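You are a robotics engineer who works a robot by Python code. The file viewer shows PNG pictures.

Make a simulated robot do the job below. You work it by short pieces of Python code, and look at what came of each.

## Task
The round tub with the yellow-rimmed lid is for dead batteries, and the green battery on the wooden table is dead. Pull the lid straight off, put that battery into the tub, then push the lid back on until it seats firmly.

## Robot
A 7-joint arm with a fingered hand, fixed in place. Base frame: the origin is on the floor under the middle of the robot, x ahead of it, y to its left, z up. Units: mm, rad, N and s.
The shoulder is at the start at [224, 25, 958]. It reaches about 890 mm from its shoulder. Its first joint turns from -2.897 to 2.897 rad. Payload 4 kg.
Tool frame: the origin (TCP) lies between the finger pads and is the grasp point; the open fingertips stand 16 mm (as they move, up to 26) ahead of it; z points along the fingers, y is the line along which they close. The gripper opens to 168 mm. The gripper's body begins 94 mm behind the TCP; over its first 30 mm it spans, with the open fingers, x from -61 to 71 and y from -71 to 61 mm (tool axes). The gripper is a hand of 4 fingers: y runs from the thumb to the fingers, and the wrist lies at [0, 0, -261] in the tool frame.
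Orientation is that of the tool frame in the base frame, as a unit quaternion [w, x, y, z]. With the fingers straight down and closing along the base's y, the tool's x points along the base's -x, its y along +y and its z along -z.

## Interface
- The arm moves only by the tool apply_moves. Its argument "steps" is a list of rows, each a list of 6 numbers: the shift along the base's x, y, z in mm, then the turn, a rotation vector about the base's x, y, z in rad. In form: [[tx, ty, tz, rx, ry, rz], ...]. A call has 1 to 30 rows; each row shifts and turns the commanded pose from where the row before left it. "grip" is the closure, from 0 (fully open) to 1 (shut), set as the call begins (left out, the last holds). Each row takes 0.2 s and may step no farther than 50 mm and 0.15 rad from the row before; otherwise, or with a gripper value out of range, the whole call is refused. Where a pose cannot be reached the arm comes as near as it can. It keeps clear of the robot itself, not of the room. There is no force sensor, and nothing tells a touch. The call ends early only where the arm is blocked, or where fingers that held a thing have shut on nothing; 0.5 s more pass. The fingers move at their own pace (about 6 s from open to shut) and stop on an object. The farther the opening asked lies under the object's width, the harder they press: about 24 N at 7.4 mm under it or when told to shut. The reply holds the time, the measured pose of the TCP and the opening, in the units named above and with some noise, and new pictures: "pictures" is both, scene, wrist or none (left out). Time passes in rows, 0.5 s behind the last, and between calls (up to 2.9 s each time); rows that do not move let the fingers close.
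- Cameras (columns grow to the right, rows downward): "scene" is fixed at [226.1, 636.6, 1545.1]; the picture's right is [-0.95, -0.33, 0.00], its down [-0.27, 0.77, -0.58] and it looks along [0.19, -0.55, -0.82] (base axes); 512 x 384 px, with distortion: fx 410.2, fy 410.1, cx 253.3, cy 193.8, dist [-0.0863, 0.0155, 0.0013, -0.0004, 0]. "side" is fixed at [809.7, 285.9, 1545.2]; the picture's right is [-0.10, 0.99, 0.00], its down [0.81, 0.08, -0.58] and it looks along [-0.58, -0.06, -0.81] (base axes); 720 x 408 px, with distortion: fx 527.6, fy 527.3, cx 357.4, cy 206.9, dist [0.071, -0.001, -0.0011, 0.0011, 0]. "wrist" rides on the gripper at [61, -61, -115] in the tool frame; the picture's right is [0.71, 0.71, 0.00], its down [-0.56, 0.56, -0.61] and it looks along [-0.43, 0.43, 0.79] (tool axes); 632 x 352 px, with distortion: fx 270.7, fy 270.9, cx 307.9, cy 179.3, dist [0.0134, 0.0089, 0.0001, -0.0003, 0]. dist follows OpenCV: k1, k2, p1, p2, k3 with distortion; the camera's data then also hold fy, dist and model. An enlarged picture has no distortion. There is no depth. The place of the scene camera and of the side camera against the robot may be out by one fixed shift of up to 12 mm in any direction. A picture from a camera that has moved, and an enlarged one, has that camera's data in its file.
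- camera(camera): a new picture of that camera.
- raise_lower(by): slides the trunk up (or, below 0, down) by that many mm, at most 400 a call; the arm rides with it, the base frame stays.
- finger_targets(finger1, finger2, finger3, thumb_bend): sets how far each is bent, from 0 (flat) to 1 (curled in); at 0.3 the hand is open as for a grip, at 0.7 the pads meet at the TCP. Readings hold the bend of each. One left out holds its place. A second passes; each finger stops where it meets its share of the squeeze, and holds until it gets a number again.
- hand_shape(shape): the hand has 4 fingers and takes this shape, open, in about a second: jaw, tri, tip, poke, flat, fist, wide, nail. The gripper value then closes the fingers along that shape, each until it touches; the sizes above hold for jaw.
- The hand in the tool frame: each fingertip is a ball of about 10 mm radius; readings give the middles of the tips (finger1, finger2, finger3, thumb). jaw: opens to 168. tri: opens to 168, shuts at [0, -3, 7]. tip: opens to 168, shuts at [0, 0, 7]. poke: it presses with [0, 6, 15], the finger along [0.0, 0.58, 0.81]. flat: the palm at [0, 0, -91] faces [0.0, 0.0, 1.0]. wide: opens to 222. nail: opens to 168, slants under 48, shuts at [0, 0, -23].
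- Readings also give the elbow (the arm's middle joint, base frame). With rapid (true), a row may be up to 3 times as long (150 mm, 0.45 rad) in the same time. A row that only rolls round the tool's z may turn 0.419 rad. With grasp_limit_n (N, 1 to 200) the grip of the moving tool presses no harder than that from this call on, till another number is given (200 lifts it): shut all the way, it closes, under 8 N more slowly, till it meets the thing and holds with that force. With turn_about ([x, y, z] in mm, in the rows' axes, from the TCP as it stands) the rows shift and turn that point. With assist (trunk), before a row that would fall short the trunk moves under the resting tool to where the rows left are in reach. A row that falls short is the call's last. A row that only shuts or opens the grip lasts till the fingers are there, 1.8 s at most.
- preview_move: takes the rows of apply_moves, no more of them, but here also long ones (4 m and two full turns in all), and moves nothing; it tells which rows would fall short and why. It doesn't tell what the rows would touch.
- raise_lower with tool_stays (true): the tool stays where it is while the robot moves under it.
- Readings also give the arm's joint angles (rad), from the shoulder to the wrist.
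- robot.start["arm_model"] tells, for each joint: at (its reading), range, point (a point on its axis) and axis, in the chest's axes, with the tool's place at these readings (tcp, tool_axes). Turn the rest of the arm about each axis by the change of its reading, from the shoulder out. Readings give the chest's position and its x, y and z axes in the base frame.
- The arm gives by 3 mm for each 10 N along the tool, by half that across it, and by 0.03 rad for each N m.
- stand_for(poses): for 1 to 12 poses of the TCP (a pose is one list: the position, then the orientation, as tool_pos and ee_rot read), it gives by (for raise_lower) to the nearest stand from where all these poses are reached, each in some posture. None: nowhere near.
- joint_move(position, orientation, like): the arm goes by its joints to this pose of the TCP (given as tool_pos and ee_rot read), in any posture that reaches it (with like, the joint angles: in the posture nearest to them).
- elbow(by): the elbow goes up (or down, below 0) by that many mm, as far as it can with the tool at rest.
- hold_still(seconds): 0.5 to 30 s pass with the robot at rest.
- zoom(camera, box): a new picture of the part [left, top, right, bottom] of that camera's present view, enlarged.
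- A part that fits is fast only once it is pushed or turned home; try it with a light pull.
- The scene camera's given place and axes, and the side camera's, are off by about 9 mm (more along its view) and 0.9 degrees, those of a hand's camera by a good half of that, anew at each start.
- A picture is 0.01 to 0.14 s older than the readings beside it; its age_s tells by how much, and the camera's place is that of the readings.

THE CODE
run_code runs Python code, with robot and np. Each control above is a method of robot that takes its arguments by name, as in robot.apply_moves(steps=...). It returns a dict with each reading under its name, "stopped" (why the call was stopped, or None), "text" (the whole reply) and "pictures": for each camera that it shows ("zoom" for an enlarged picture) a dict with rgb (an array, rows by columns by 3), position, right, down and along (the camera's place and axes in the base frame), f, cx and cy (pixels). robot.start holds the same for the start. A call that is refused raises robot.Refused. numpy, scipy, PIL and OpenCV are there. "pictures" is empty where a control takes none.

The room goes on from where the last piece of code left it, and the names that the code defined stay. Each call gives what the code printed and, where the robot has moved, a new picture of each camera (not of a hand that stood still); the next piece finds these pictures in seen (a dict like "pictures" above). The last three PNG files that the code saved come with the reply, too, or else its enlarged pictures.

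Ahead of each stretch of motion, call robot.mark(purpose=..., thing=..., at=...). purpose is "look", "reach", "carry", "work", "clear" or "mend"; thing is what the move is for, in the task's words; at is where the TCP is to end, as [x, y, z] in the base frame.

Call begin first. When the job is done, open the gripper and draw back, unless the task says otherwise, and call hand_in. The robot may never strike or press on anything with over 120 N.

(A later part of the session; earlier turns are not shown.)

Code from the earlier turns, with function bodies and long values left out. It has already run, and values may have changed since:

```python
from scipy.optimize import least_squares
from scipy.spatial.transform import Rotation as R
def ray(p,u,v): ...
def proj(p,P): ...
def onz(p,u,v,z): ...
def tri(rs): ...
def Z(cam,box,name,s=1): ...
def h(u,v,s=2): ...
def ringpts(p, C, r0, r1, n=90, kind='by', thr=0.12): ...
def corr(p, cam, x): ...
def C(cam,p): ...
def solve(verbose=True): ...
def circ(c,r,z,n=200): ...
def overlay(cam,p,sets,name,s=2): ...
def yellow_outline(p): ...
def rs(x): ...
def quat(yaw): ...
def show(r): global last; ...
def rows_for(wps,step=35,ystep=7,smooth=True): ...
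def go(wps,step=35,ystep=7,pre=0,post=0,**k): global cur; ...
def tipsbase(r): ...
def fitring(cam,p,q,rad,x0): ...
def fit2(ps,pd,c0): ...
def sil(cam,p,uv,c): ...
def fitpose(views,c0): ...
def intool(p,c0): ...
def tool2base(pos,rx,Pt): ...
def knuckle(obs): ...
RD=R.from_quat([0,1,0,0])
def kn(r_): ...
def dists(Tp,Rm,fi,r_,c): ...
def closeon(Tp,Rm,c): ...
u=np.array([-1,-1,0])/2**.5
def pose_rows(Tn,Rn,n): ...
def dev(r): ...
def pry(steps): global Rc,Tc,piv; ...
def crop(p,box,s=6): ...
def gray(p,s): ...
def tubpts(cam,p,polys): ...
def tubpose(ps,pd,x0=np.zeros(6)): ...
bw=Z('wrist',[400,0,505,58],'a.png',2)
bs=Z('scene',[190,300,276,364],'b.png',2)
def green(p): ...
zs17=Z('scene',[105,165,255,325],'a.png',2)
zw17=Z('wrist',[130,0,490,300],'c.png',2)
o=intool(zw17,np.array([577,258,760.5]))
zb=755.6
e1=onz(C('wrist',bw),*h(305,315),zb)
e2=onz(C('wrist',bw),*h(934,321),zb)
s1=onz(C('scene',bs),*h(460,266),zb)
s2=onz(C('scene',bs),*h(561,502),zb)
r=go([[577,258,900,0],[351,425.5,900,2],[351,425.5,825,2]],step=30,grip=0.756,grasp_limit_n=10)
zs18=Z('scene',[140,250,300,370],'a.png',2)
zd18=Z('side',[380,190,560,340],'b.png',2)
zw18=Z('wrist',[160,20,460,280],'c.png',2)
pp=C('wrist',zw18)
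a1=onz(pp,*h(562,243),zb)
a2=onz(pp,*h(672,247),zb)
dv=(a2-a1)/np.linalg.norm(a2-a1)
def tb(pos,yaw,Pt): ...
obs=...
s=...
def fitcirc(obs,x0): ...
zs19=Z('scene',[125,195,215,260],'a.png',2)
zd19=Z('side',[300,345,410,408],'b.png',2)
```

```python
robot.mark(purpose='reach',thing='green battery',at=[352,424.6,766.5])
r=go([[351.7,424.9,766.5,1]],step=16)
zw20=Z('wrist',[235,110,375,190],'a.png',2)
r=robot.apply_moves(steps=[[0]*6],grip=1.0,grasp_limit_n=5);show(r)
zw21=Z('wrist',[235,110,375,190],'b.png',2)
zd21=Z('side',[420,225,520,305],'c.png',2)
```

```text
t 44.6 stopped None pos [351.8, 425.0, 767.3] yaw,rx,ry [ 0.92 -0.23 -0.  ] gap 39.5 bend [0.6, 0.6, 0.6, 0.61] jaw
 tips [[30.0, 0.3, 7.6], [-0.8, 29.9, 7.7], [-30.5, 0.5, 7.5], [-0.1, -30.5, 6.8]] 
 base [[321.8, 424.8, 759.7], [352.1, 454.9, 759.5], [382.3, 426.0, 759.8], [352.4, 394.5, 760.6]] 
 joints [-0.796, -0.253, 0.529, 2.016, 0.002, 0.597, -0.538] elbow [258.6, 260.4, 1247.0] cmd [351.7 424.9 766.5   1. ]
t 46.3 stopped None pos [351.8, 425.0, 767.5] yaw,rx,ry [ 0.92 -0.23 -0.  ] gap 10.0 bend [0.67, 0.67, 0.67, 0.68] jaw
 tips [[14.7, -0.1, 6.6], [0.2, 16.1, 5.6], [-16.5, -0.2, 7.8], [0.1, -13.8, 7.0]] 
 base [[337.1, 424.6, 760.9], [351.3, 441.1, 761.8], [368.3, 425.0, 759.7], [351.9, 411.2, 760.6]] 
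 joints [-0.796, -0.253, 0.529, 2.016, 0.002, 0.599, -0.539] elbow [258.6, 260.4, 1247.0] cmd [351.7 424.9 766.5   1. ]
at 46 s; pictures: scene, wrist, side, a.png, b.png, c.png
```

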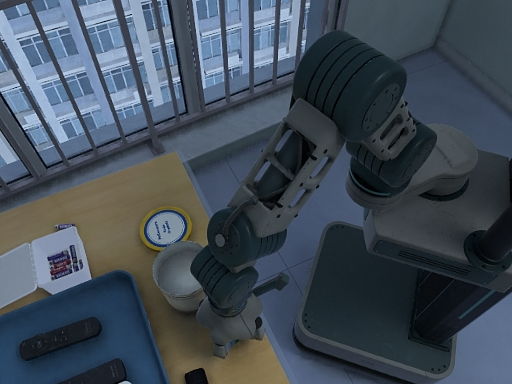

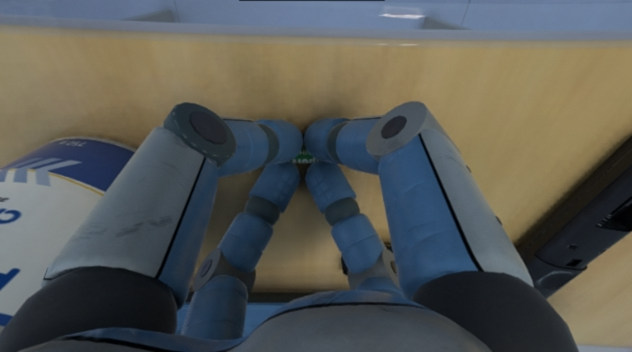

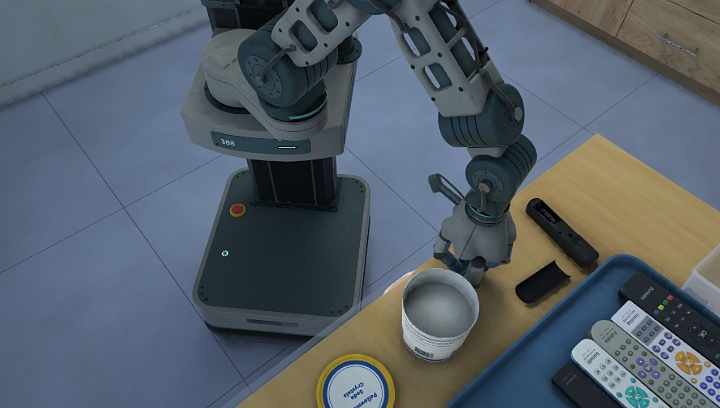

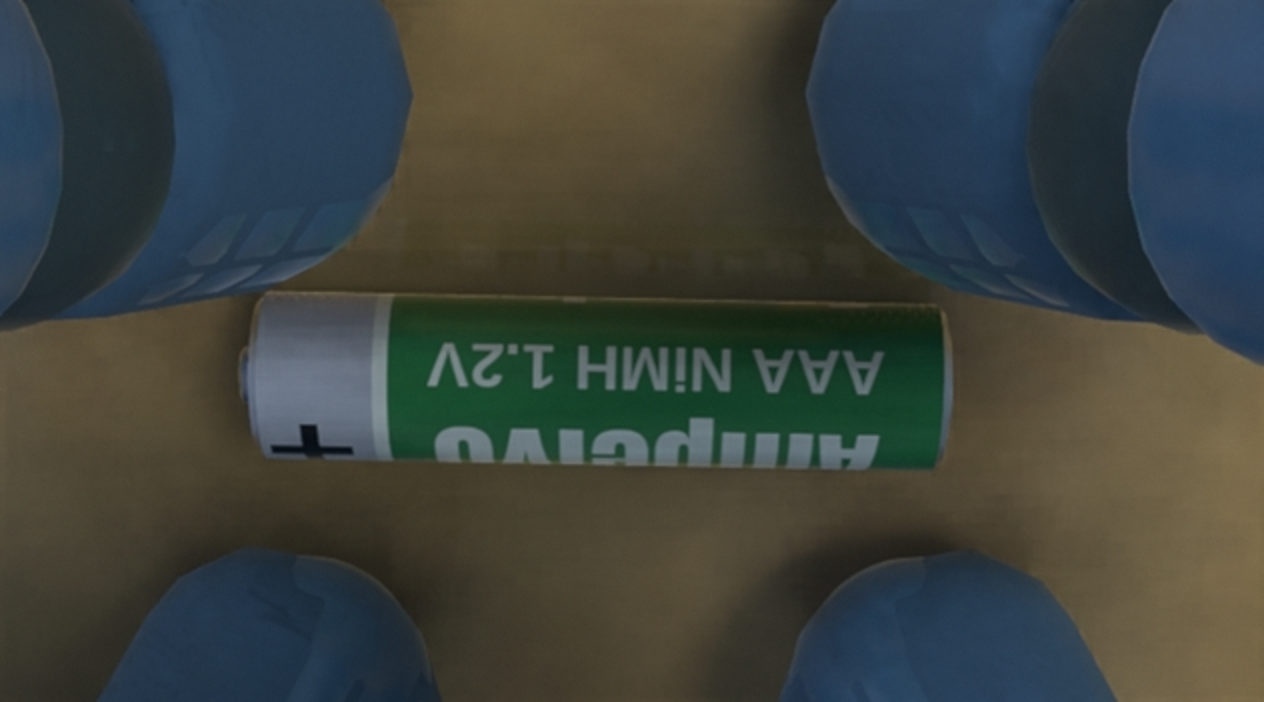

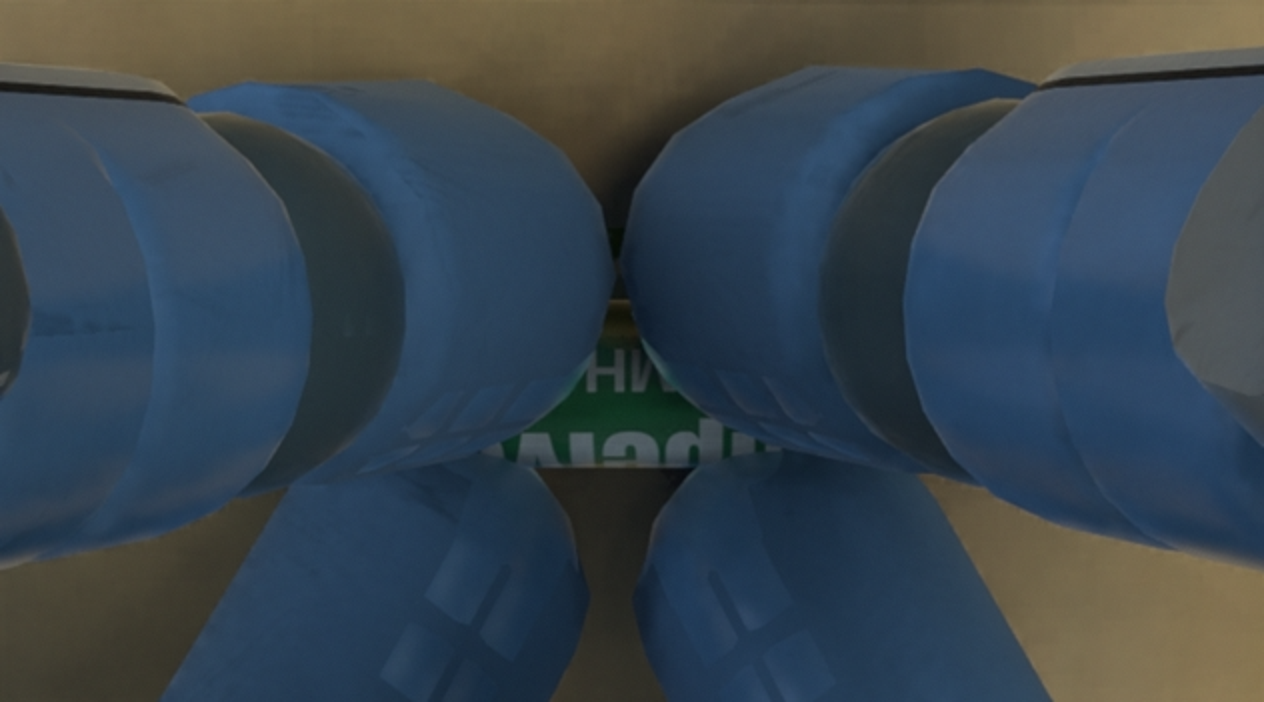

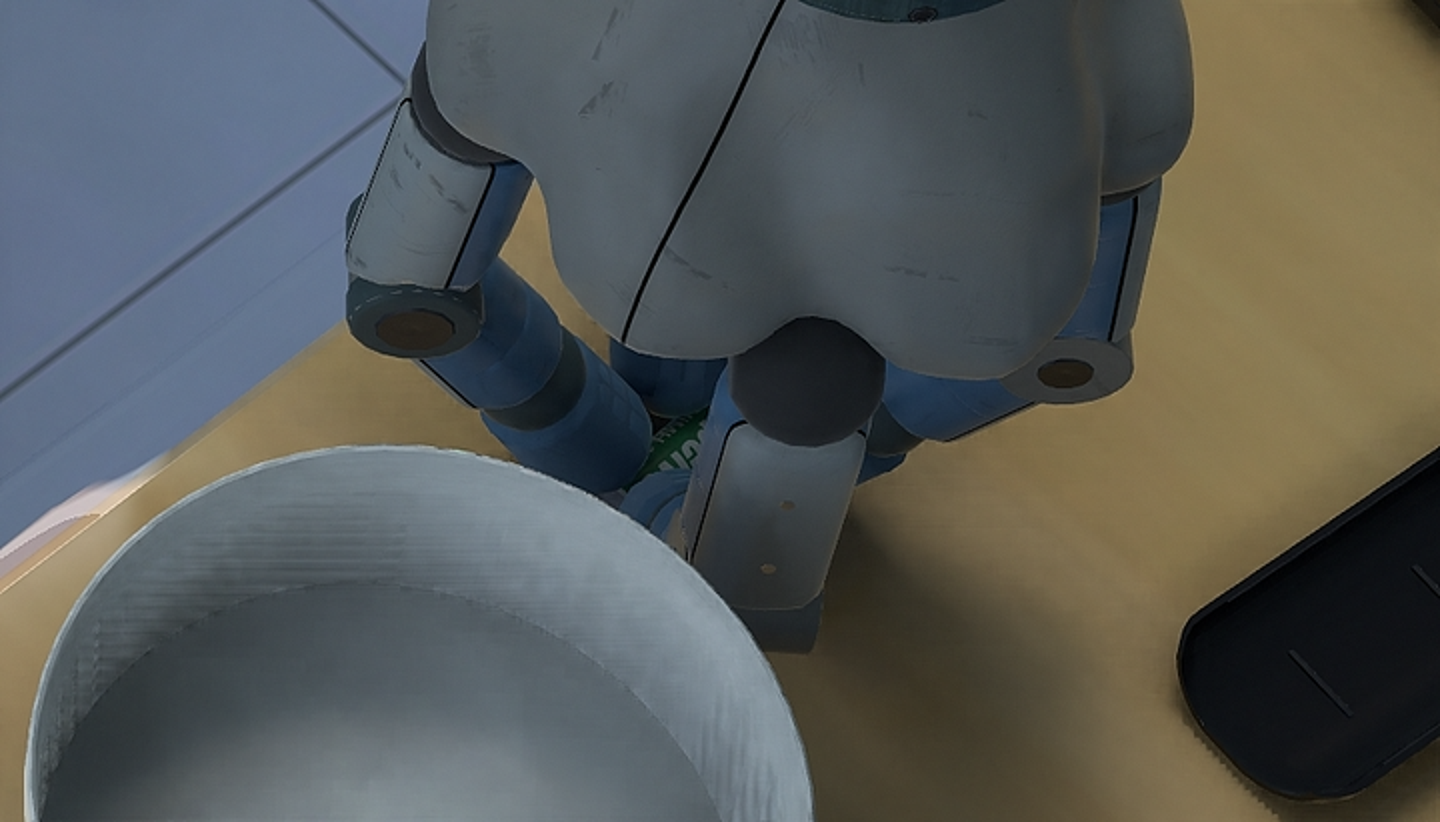

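```python
robot.mark(purpose='carry',thing='green battery',at=[468,370.3,841])
r=go([[351.7,424.9,779,1]],step=8)
zw22=Z('wrist',[235,110,375,190],'b.png',2)
zd22=Z('side',[420,225,520,305],'c.png',2)
```

```text
t 47.2 stopped None pos [352.5, 425.5, 779.2] yaw,rx,ry [ 0.92 -0.23 -0.  ] gap 8.5 bend [0.69, 0.69, 0.68, 0.68] jaw
 tips [[12.3, 0.3, 5.9], [-0.3, 13.4, 5.4], [-13.6, 0.3, 5.8], [-0.3, -11.8, 6.6]] 
 base [[340.2, 425.6, 773.3], [352.6, 438.9, 773.7], [366.1, 426.0, 773.4], [353.0, 413.7, 772.6]] 
 joints [-0.796, -0.255, 0.499, 2.016, 0.002, 0.628, -0.538] elbow [254.9, 256.7, 1251.2] cmd [351.7 424.9 779.    1. ]
at 47 s; pictures: scene, wrist, side, b.png, c.png
```

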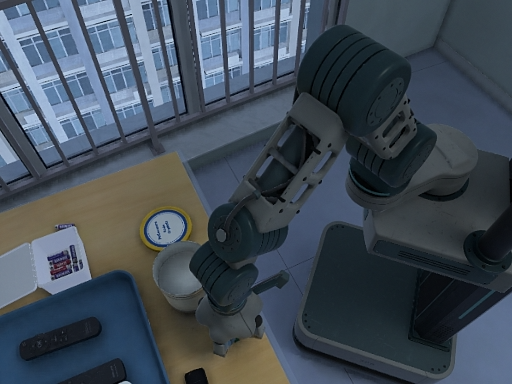

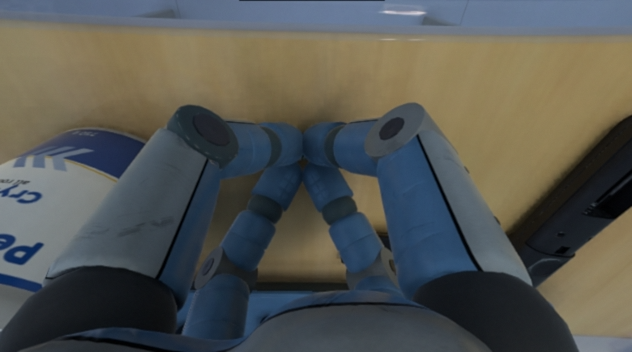

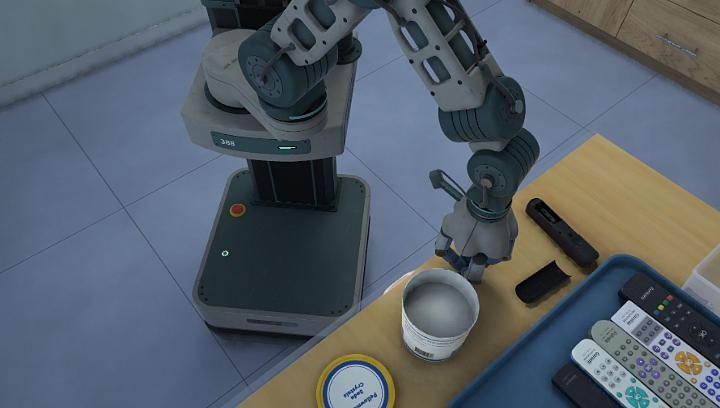

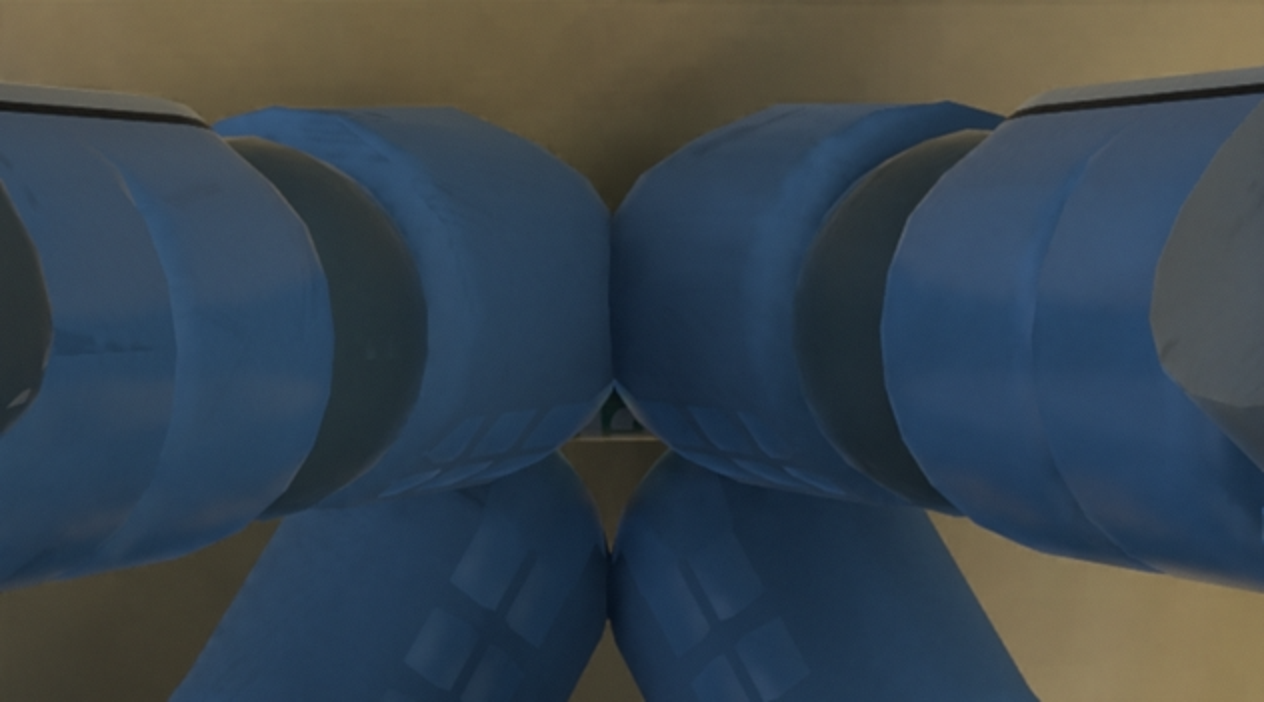

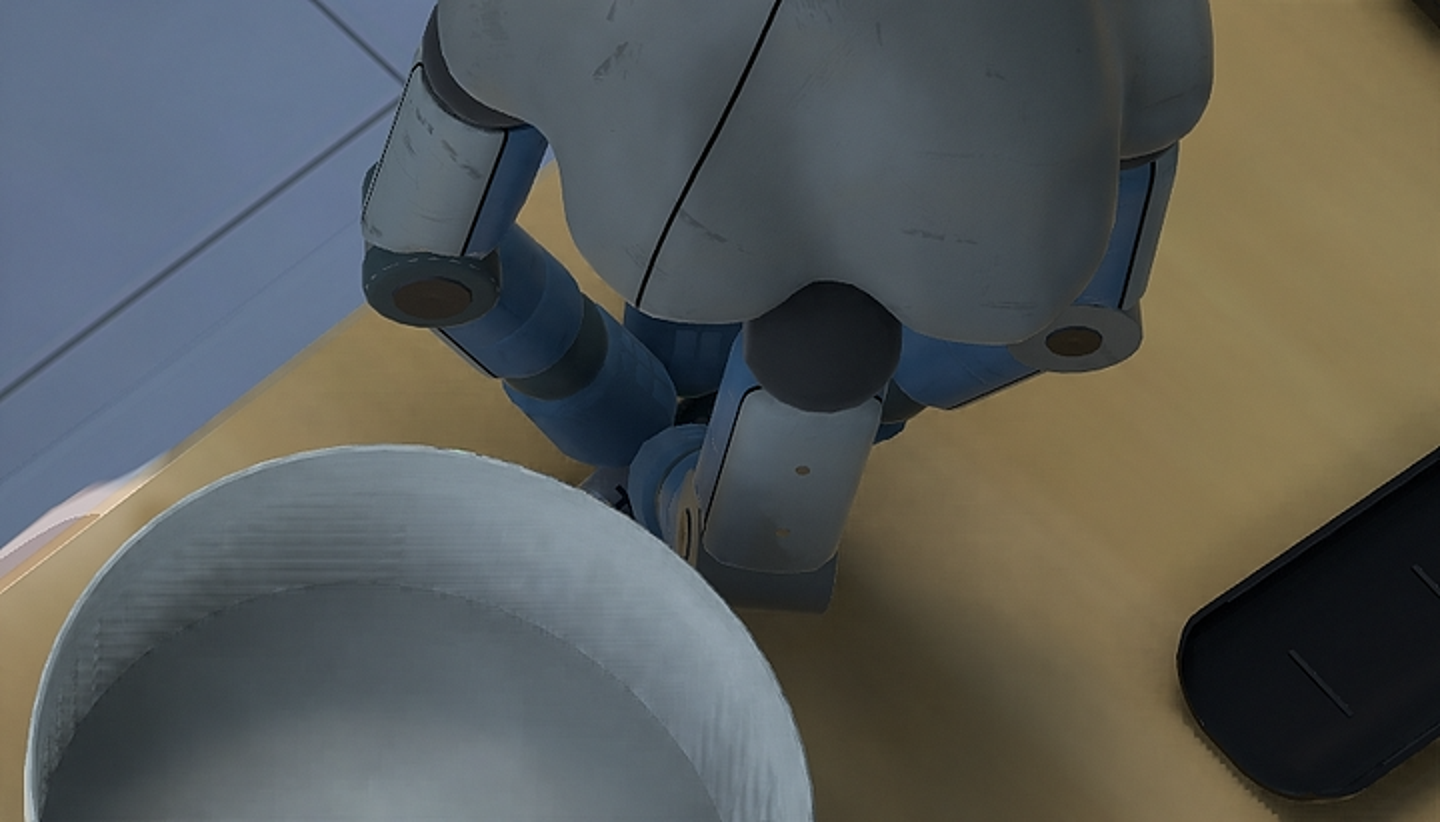

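```python
for dz in(0,4,8,12): print(dz,(proj(C('side',zd22),np.array([367.4,412.9,760.9+dz]))+.5)*2-.5)
for p in (zw20,zw21,zw22):
    pp=C('wrist',p);out=[]
    for dz in(0,4,8,12):
        a=np.linspace(0,2*np.pi,100);Pw=np.array([353.3,423.2,756+dz])+5.25*(np.outer(np.cos(a),u)+np.outer(np.sin(a),[0,0,1]))
        v=proj(pp,Pw)[:,1]*2;out.append((round(v.min()),round(v.max())))
    print(out)
_=Z('side',[445,255,485,285],'a.png',2)
_=Z('scene',[195,300,275,365],'b.png',2)
_=Z('wrist',[285,140,325,175],'c.png',2)
```

```text
0 [[607.14 513.27]]
4 [[611.01 501.41]]
8 [[614.91 489.47]]
12 [[618.83 477.44]]
[(314, 482), (348, 519), (383, 557), (419, 598)]
[(310, 478), (344, 515), (379, 553), (415, 593)]
[(208, 367), (237, 400), (268, 434), (301, 470)]
at 47 s; pictures: a.png, b.png, c.png
```

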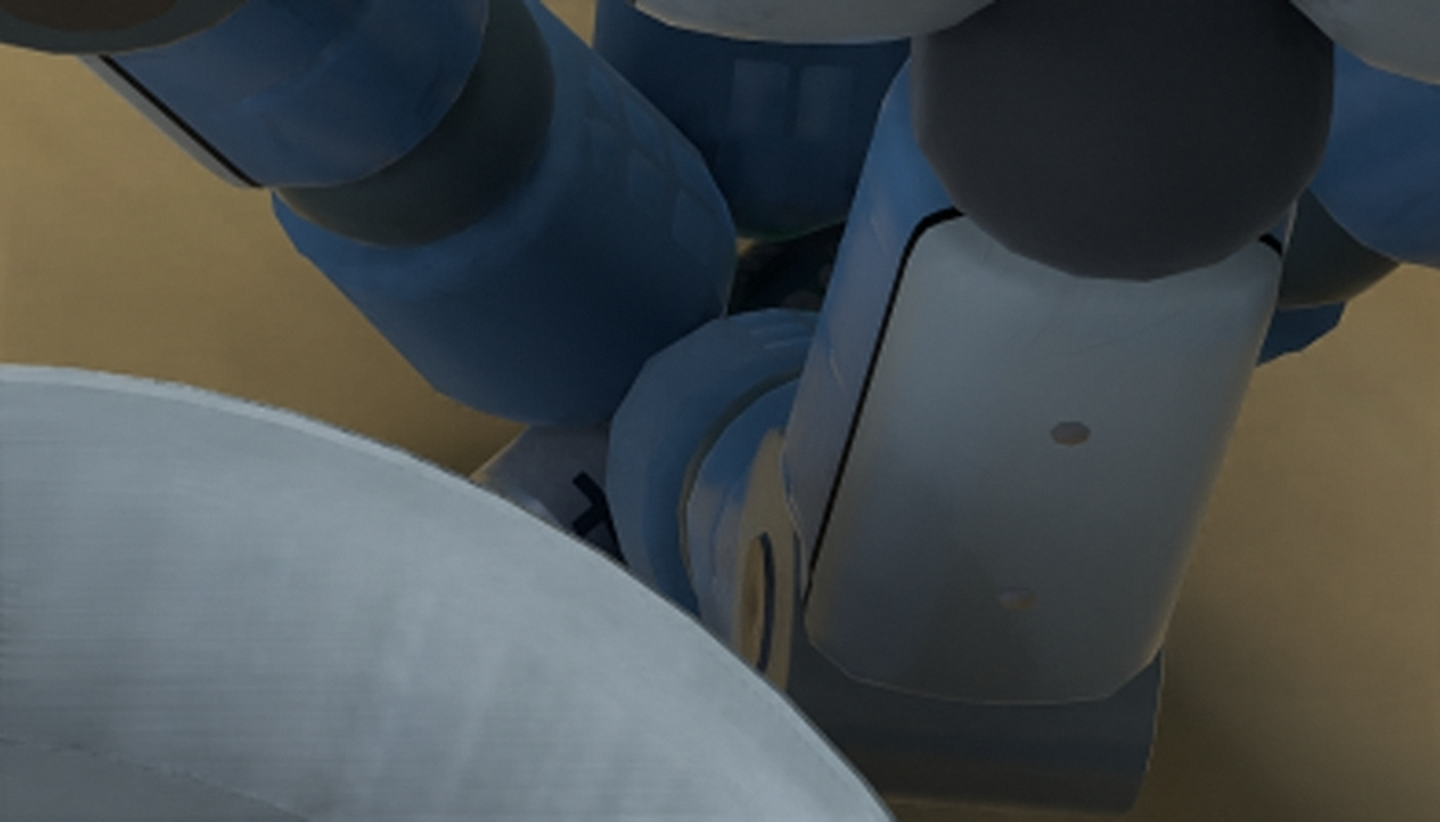

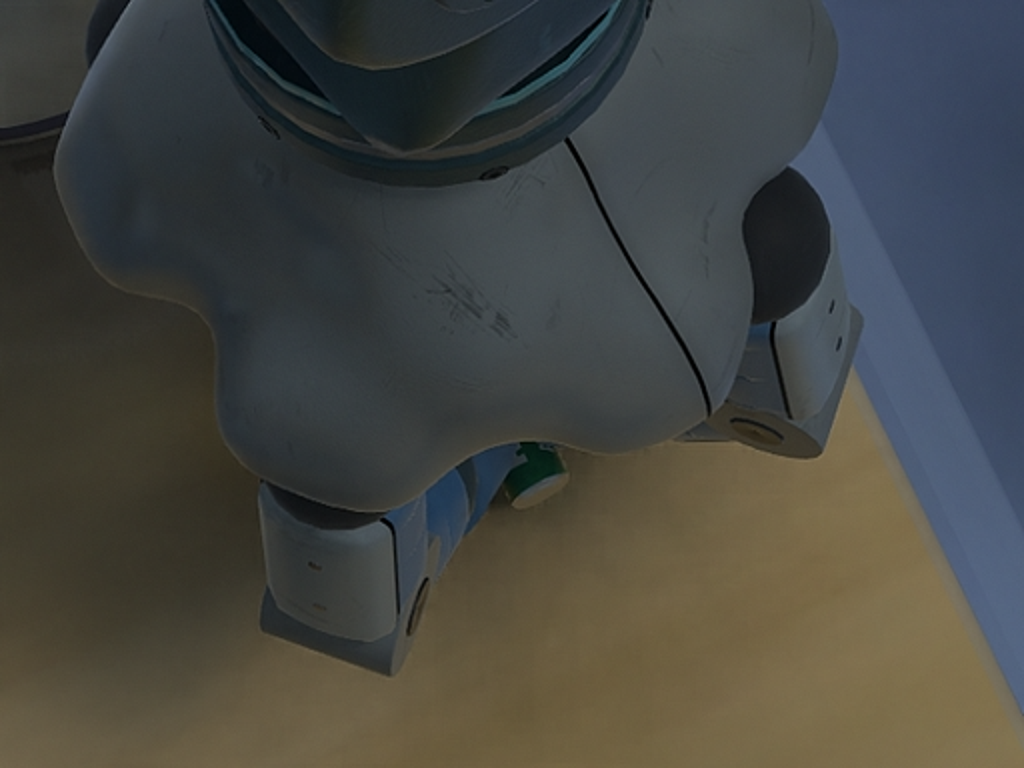

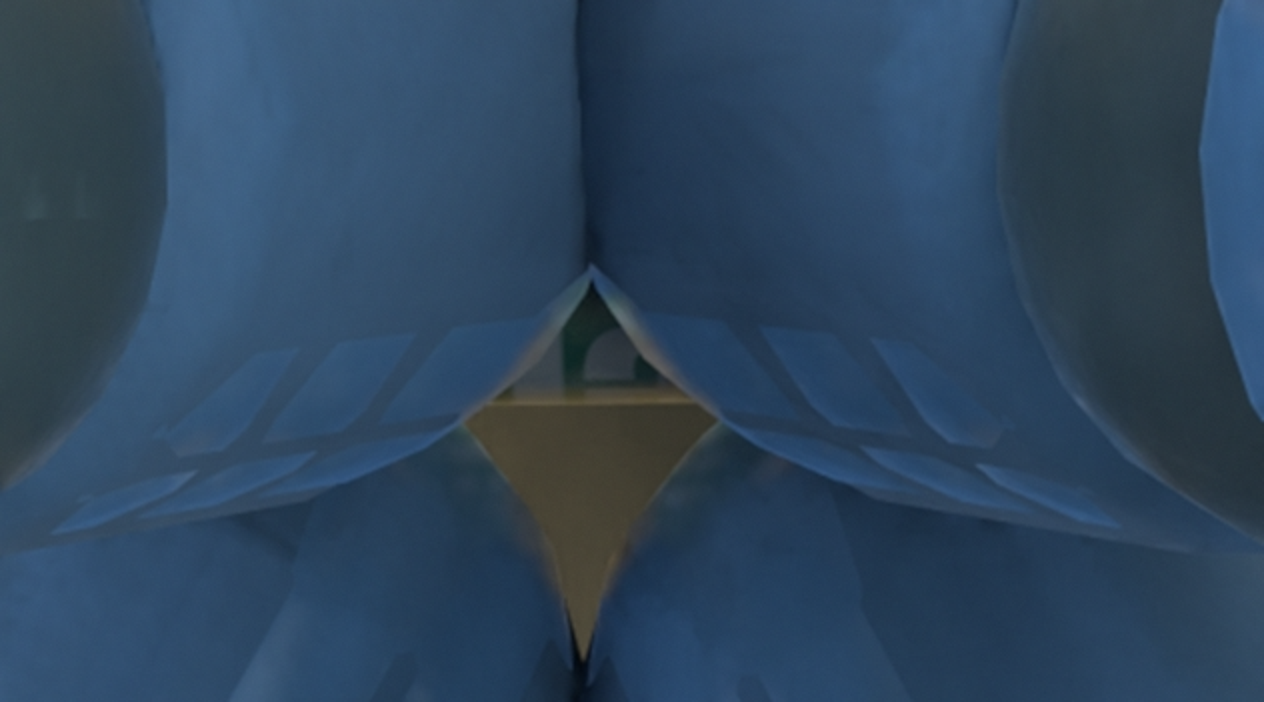

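```python
robot.mark(purpose='mend',thing='green battery',at=[342,434.6,770])
r=go([[349.7,426.9,773,1],[342,434.6,770,1]],step=6)
r=robot.apply_moves(steps=[[0]*6],grip=0.66);show(r)
zw23=Z('wrist',[235,100,375,180],'a.png',2)
zd23=Z('side',[420,225,520,305],'b.png',2)
zs23=Z('scene',[195,300,285,368],'c.png',2)
```

```text
t 48.7 stopped None pos [343.7, 434.5, 770.4] yaw,rx,ry [ 0.92 -0.23 -0.  ] gap 8.6 bend [0.69, 0.69, 0.68, 0.68] jaw
 tips [[12.5, -0.2, 4.6], [-0.3, 13.4, 5.4], [-13.6, 0.3, 5.8], [-0.3, -11.8, 6.6]] 
 base [[331.2, 434.1, 765.8], [343.8, 447.9, 764.9], [357.3, 435.0, 764.6], [344.2, 422.7, 763.8]] 
 joints [-0.817, -0.26, 0.529, 2.0, 0.002, 0.614, -0.511] elbow [253.2, 268.0, 1245.1] cmd [342.  434.6 770.    1. ]
t 49.6 stopped None pos [343.1, 435.7, 769.0] yaw,rx,ry [ 0.92 -0.23 -0.  ] gap 55.8 bend [0.57, 0.56, 0.57, 0.56] jaw
 tips [[37.3, 0.9, 6.8], [-0.1, 38.5, 7.3], [-37.7, -0.2, 7.0], [0.5, -37.6, 6.8]] 
 base [[305.8, 436.0, 762.2], [342.6, 474.2, 761.5], [380.8, 436.1, 762.0], [343.2, 398.1, 762.4]] 
 joints [-0.817, -0.26, 0.532, 2.0, 0.002, 0.611, -0.511] elbow [248.8, 262.9, 1245.1] cmd [342.  434.6 770.    1. ]
at 50 s; pictures: scene, wrist, side, a.png, b.png, c.png
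```

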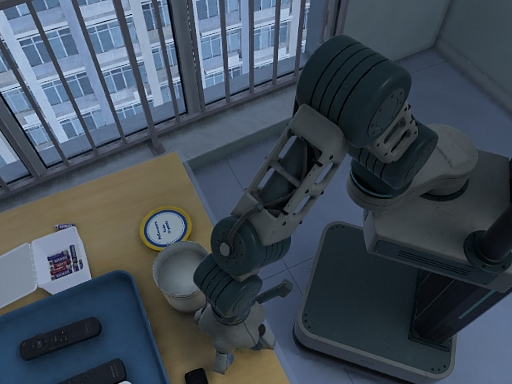

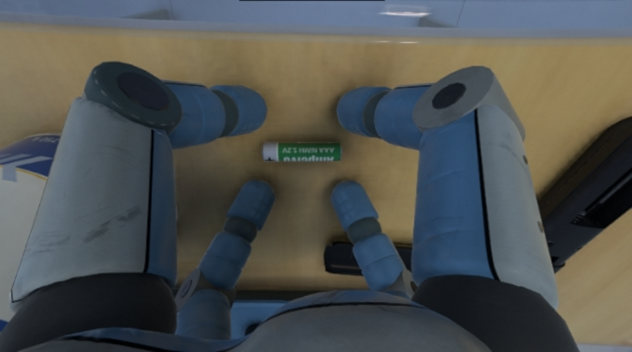

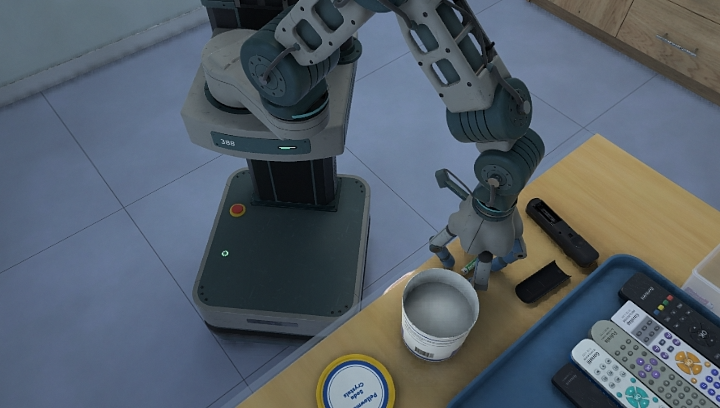

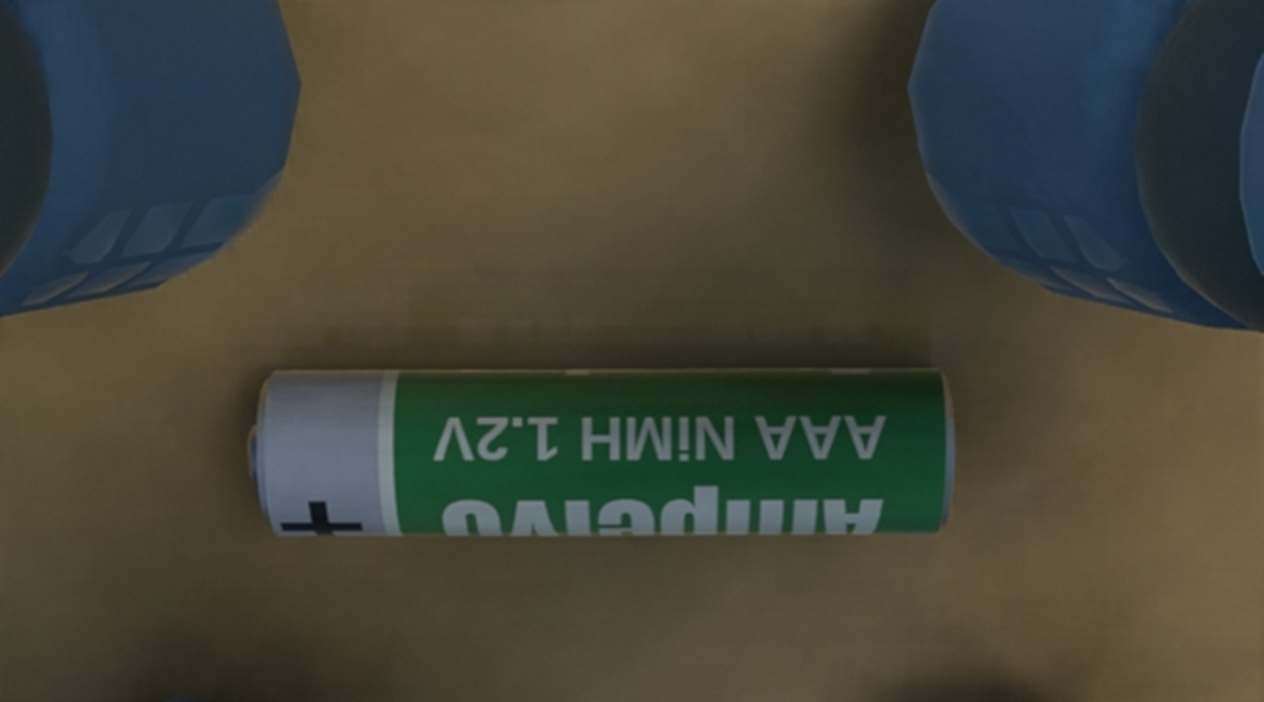

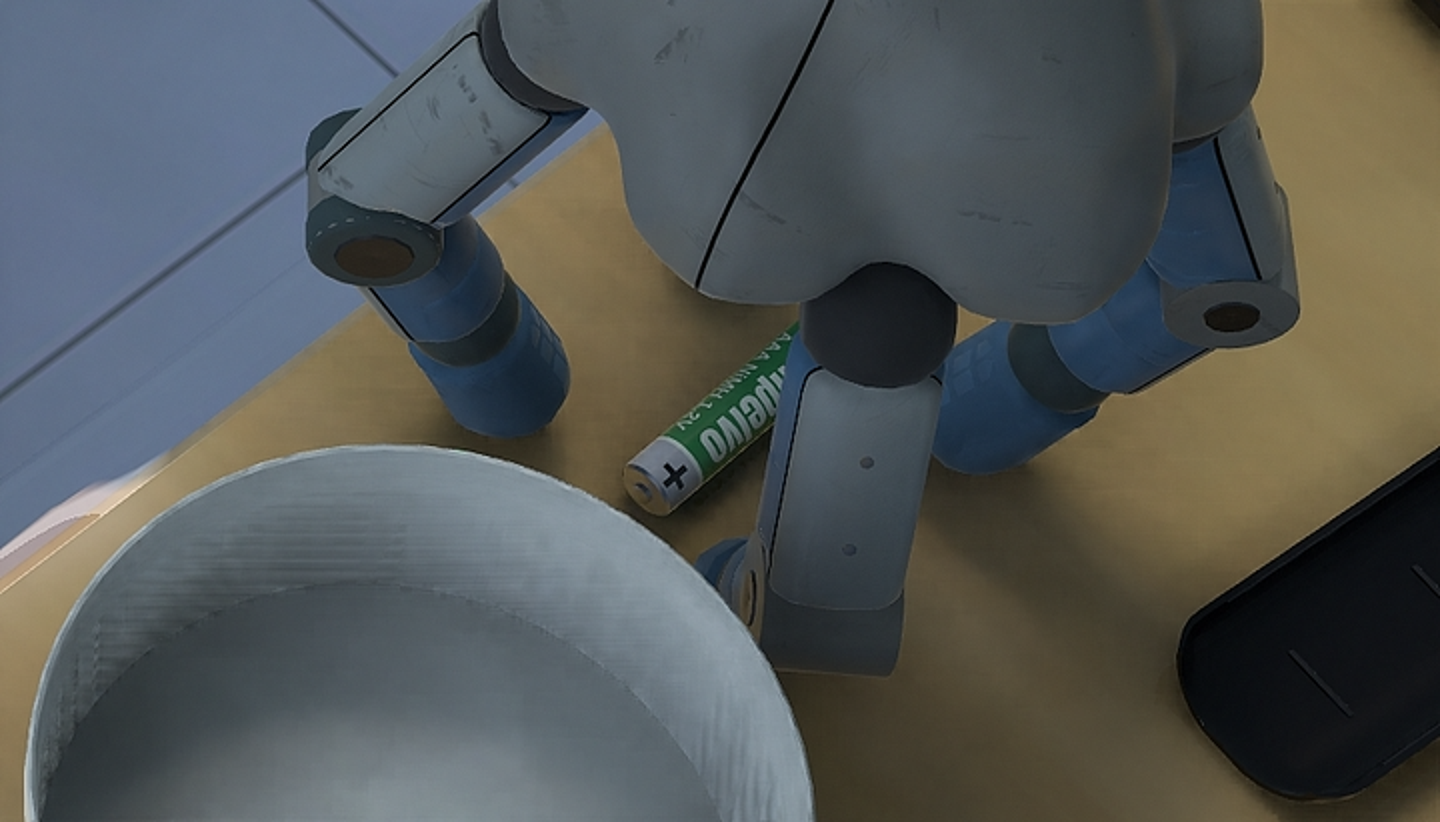

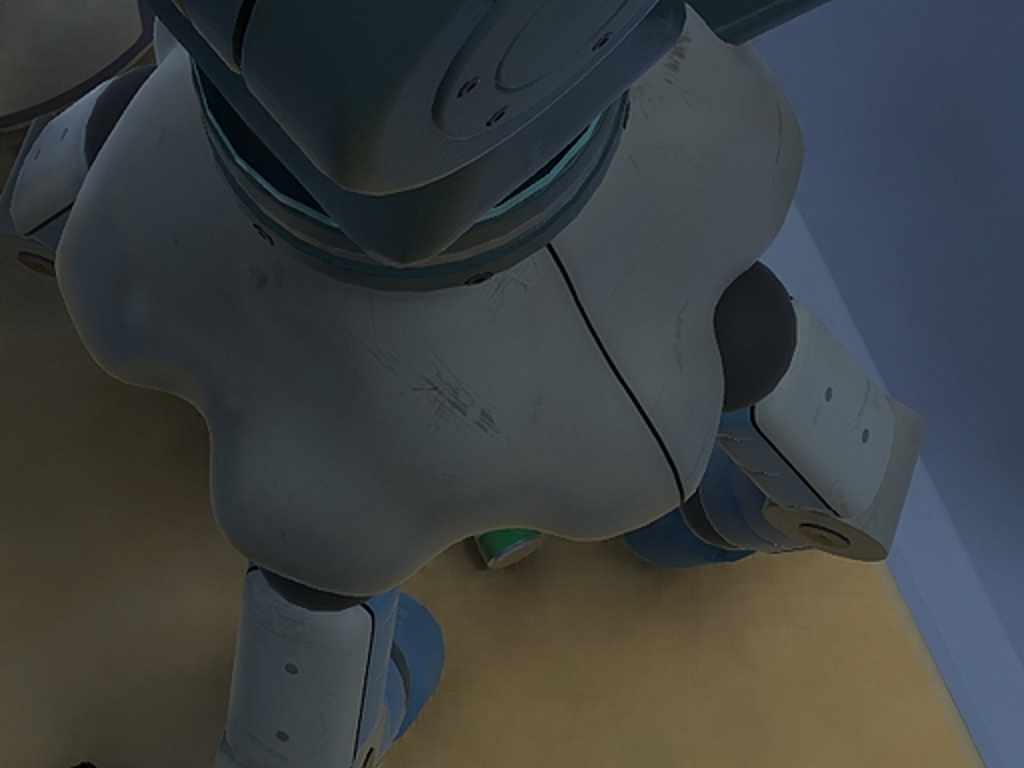

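```python
robot.mark(purpose='mend',thing='green battery',at=[342,434.6,765.3])
r=go([[342,434.6,769.5,-36],[342,434.6,765.3,-44]],step=2.5,ystep=8)
zw24=Z('wrist',[235,110,375,200],'a.png',2)
r=robot.apply_moves(steps=[[0]*6],grip=1.0,grasp_limit_n=8);show(r)
zw25=Z('wrist',[235,110,375,200],'b.png',2)
zd25=Z('side',[420,225,520,305],'c.png',2)
```

```text
t 51.7 stopped None pos [342.7, 435.7, 768.1] yaw,rx,ry [-44.05   0.     0.  ] gap 56.4 bend [0.57, 0.56, 0.57, 0.56] jaw
 tips [[37.3, 0.9, 6.8], [-0.1, 38.5, 7.3], [-37.7, -0.2, 7.0], [0.5, -37.6, 6.8]] 
 base [[316.5, 462.3, 761.3], [369.5, 463.3, 760.8], [369.7, 409.3, 761.1], [316.2, 409.0, 761.3]] 
 joints [-0.916, -0.115, 0.529, 2.018, 0.0, 0.593, 0.229] elbow [246.4, 274.3, 1244.2] cmd [342.  434.6 765.3 -44. ]
t 54.2 stopped None pos [342.9, 435.2, 767.3] yaw,rx,ry [-44.05   0.06  -0.15] gap 18.4 bend [0.61, 0.69, 0.6, 0.69] jaw
 tips [[28.1, 0.3, 6.7], [0.4, 12.0, 6.8], [-29.5, 0.2, 6.3], [0.2, -12.0, 6.2]] 
 base [[322.9, 455.0, 760.6], [351.0, 444.1, 760.5], [364.3, 414.8, 761.0], [334.4, 426.7, 761.1]] 
 joints [-0.916, -0.115, 0.531, 2.016, 0.0, 0.593, 0.23] elbow [246.4, 274.3, 1244.2] cmd [342.  434.6 765.3 -44. ]
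at 54 s; pictures: scene, wrist, side, a.png, b.png, c.png
```

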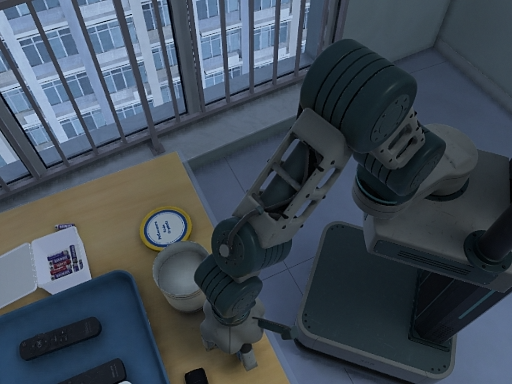

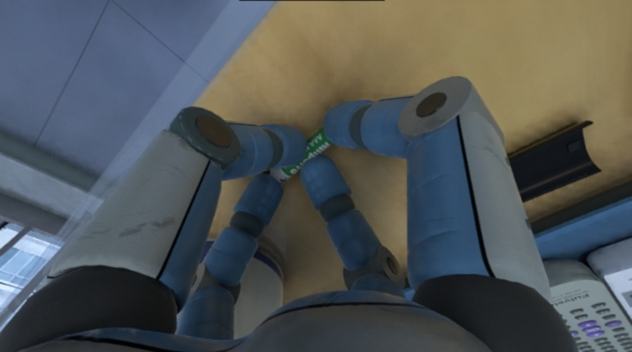

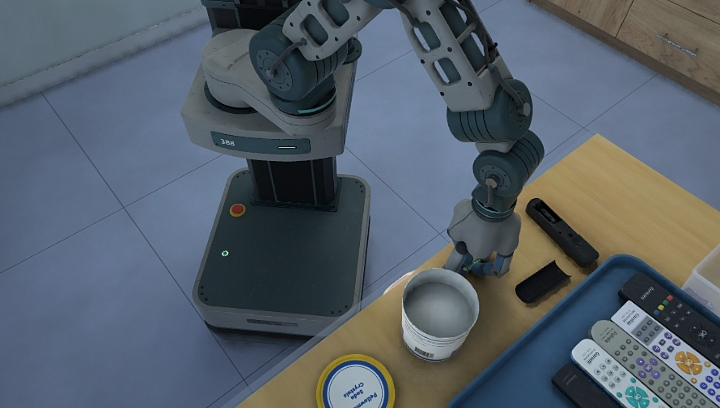

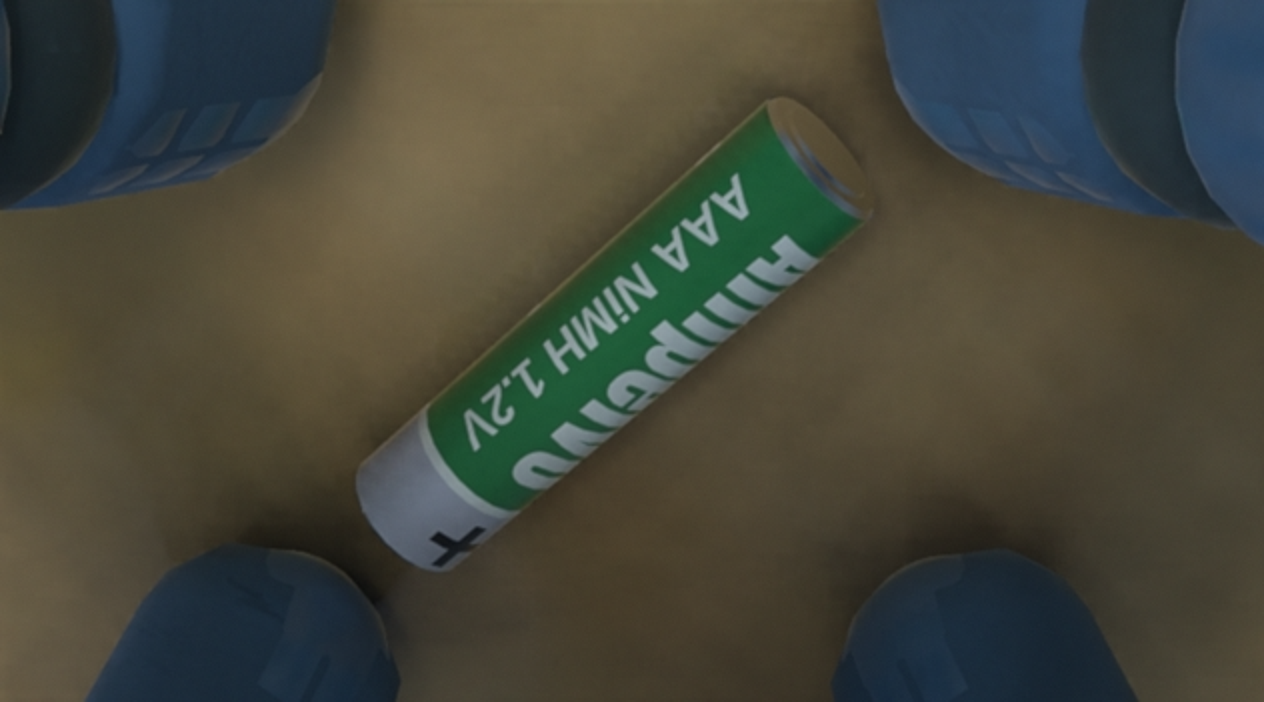

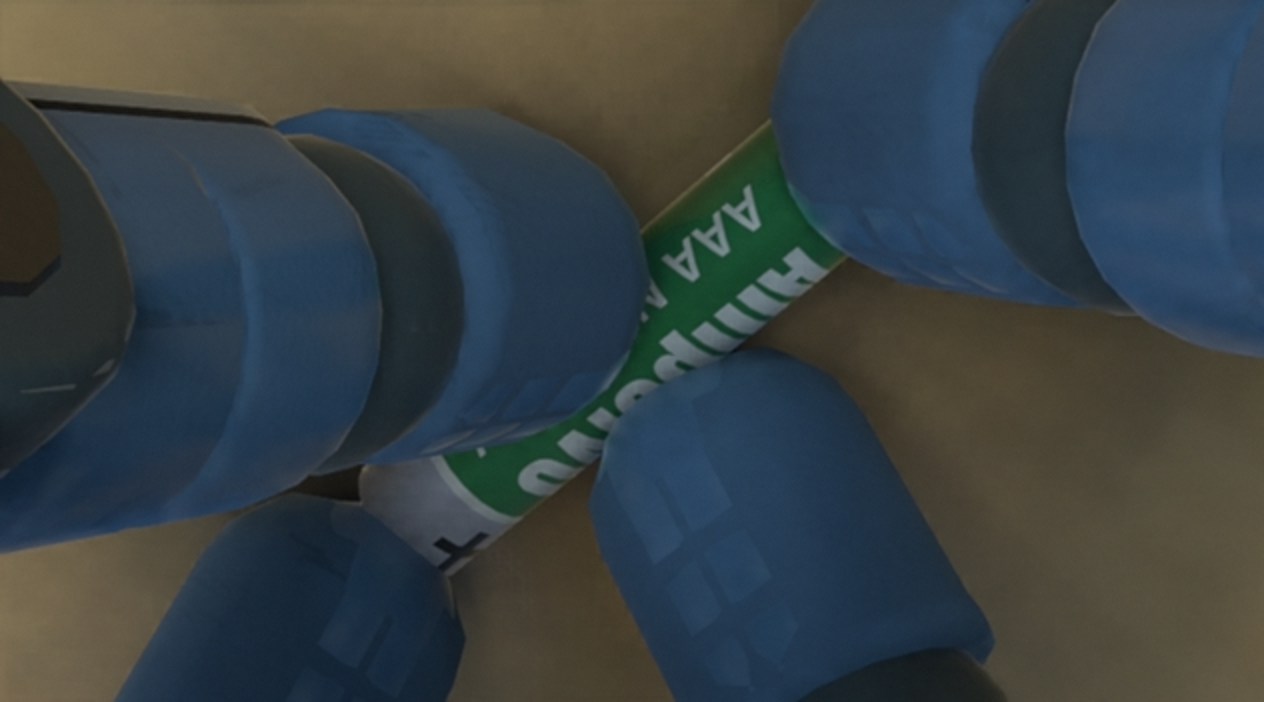

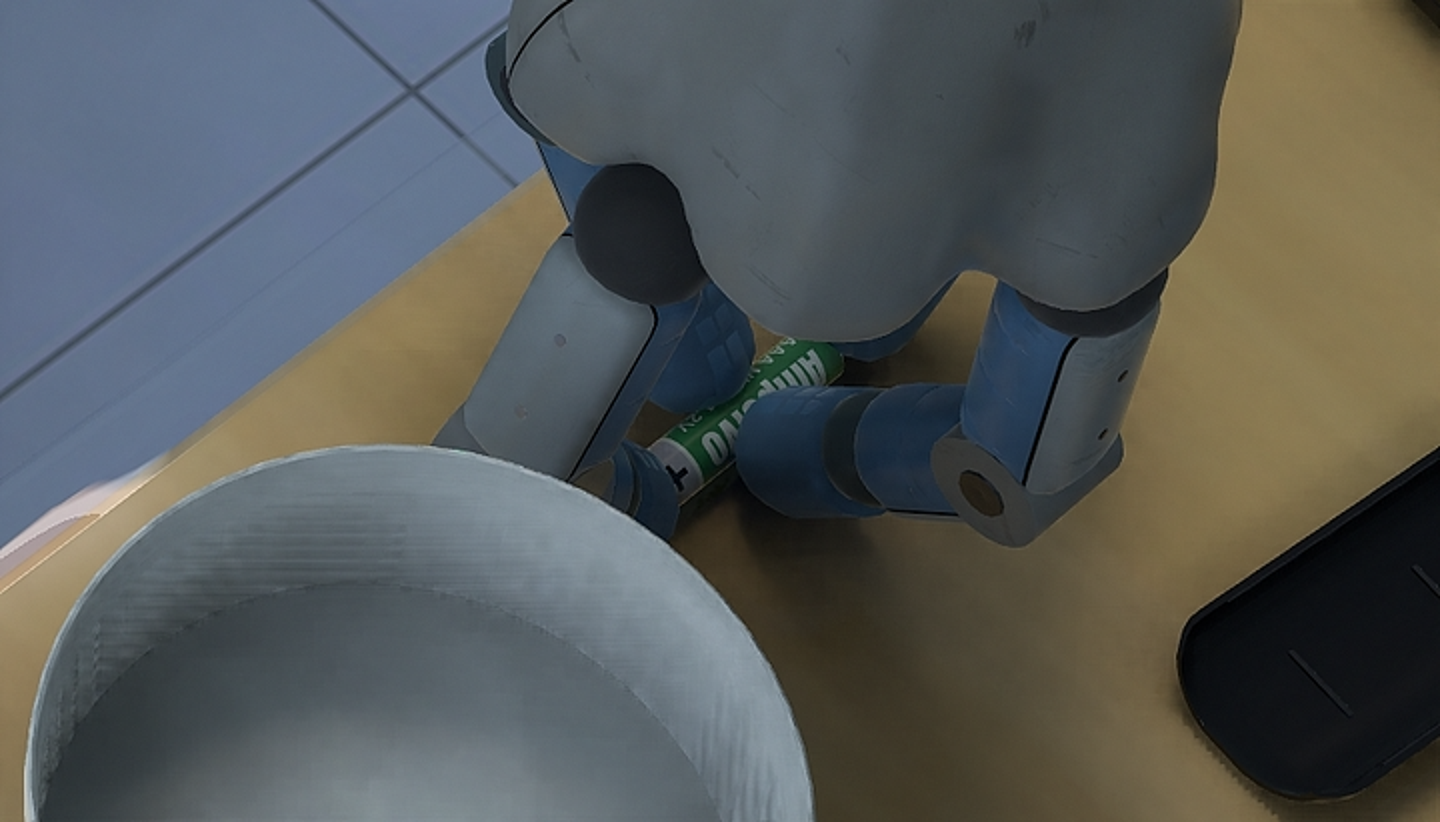

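```python
robot.mark(purpose='carry',thing='green battery',at=[468,370.3,852])
r=go([[342,434.6,782,-44]],step=8)
zw26=Z('wrist',[235,110,375,200],'b.png',2)
```

```text
t 55.3 stopped None pos [342.7, 434.3, 782.4] yaw,rx,ry [-43.79  -0.11   0.04] gap 18.4 bend [0.61, 0.69, 0.61, 0.69] jaw
 tips [[28.1, 0.3, 6.7], [0.5, 10.7, 6.1], [-29.5, 0.2, 6.3], [-0.2, -9.8, 5.5]] 
 base [[322.6, 454.0, 775.7], [349.7, 442.4, 776.3], [364.1, 414.0, 776.1], [336.1, 427.1, 776.9]] 
 joints [-0.915, -0.117, 0.489, 2.018, 0.0, 0.637, 0.227] elbow [239.3, 263.1, 1250.9] cmd [342.  434.6 782.  -44. ]
at 55 s; pictures: scene, wrist, side, b.png
```

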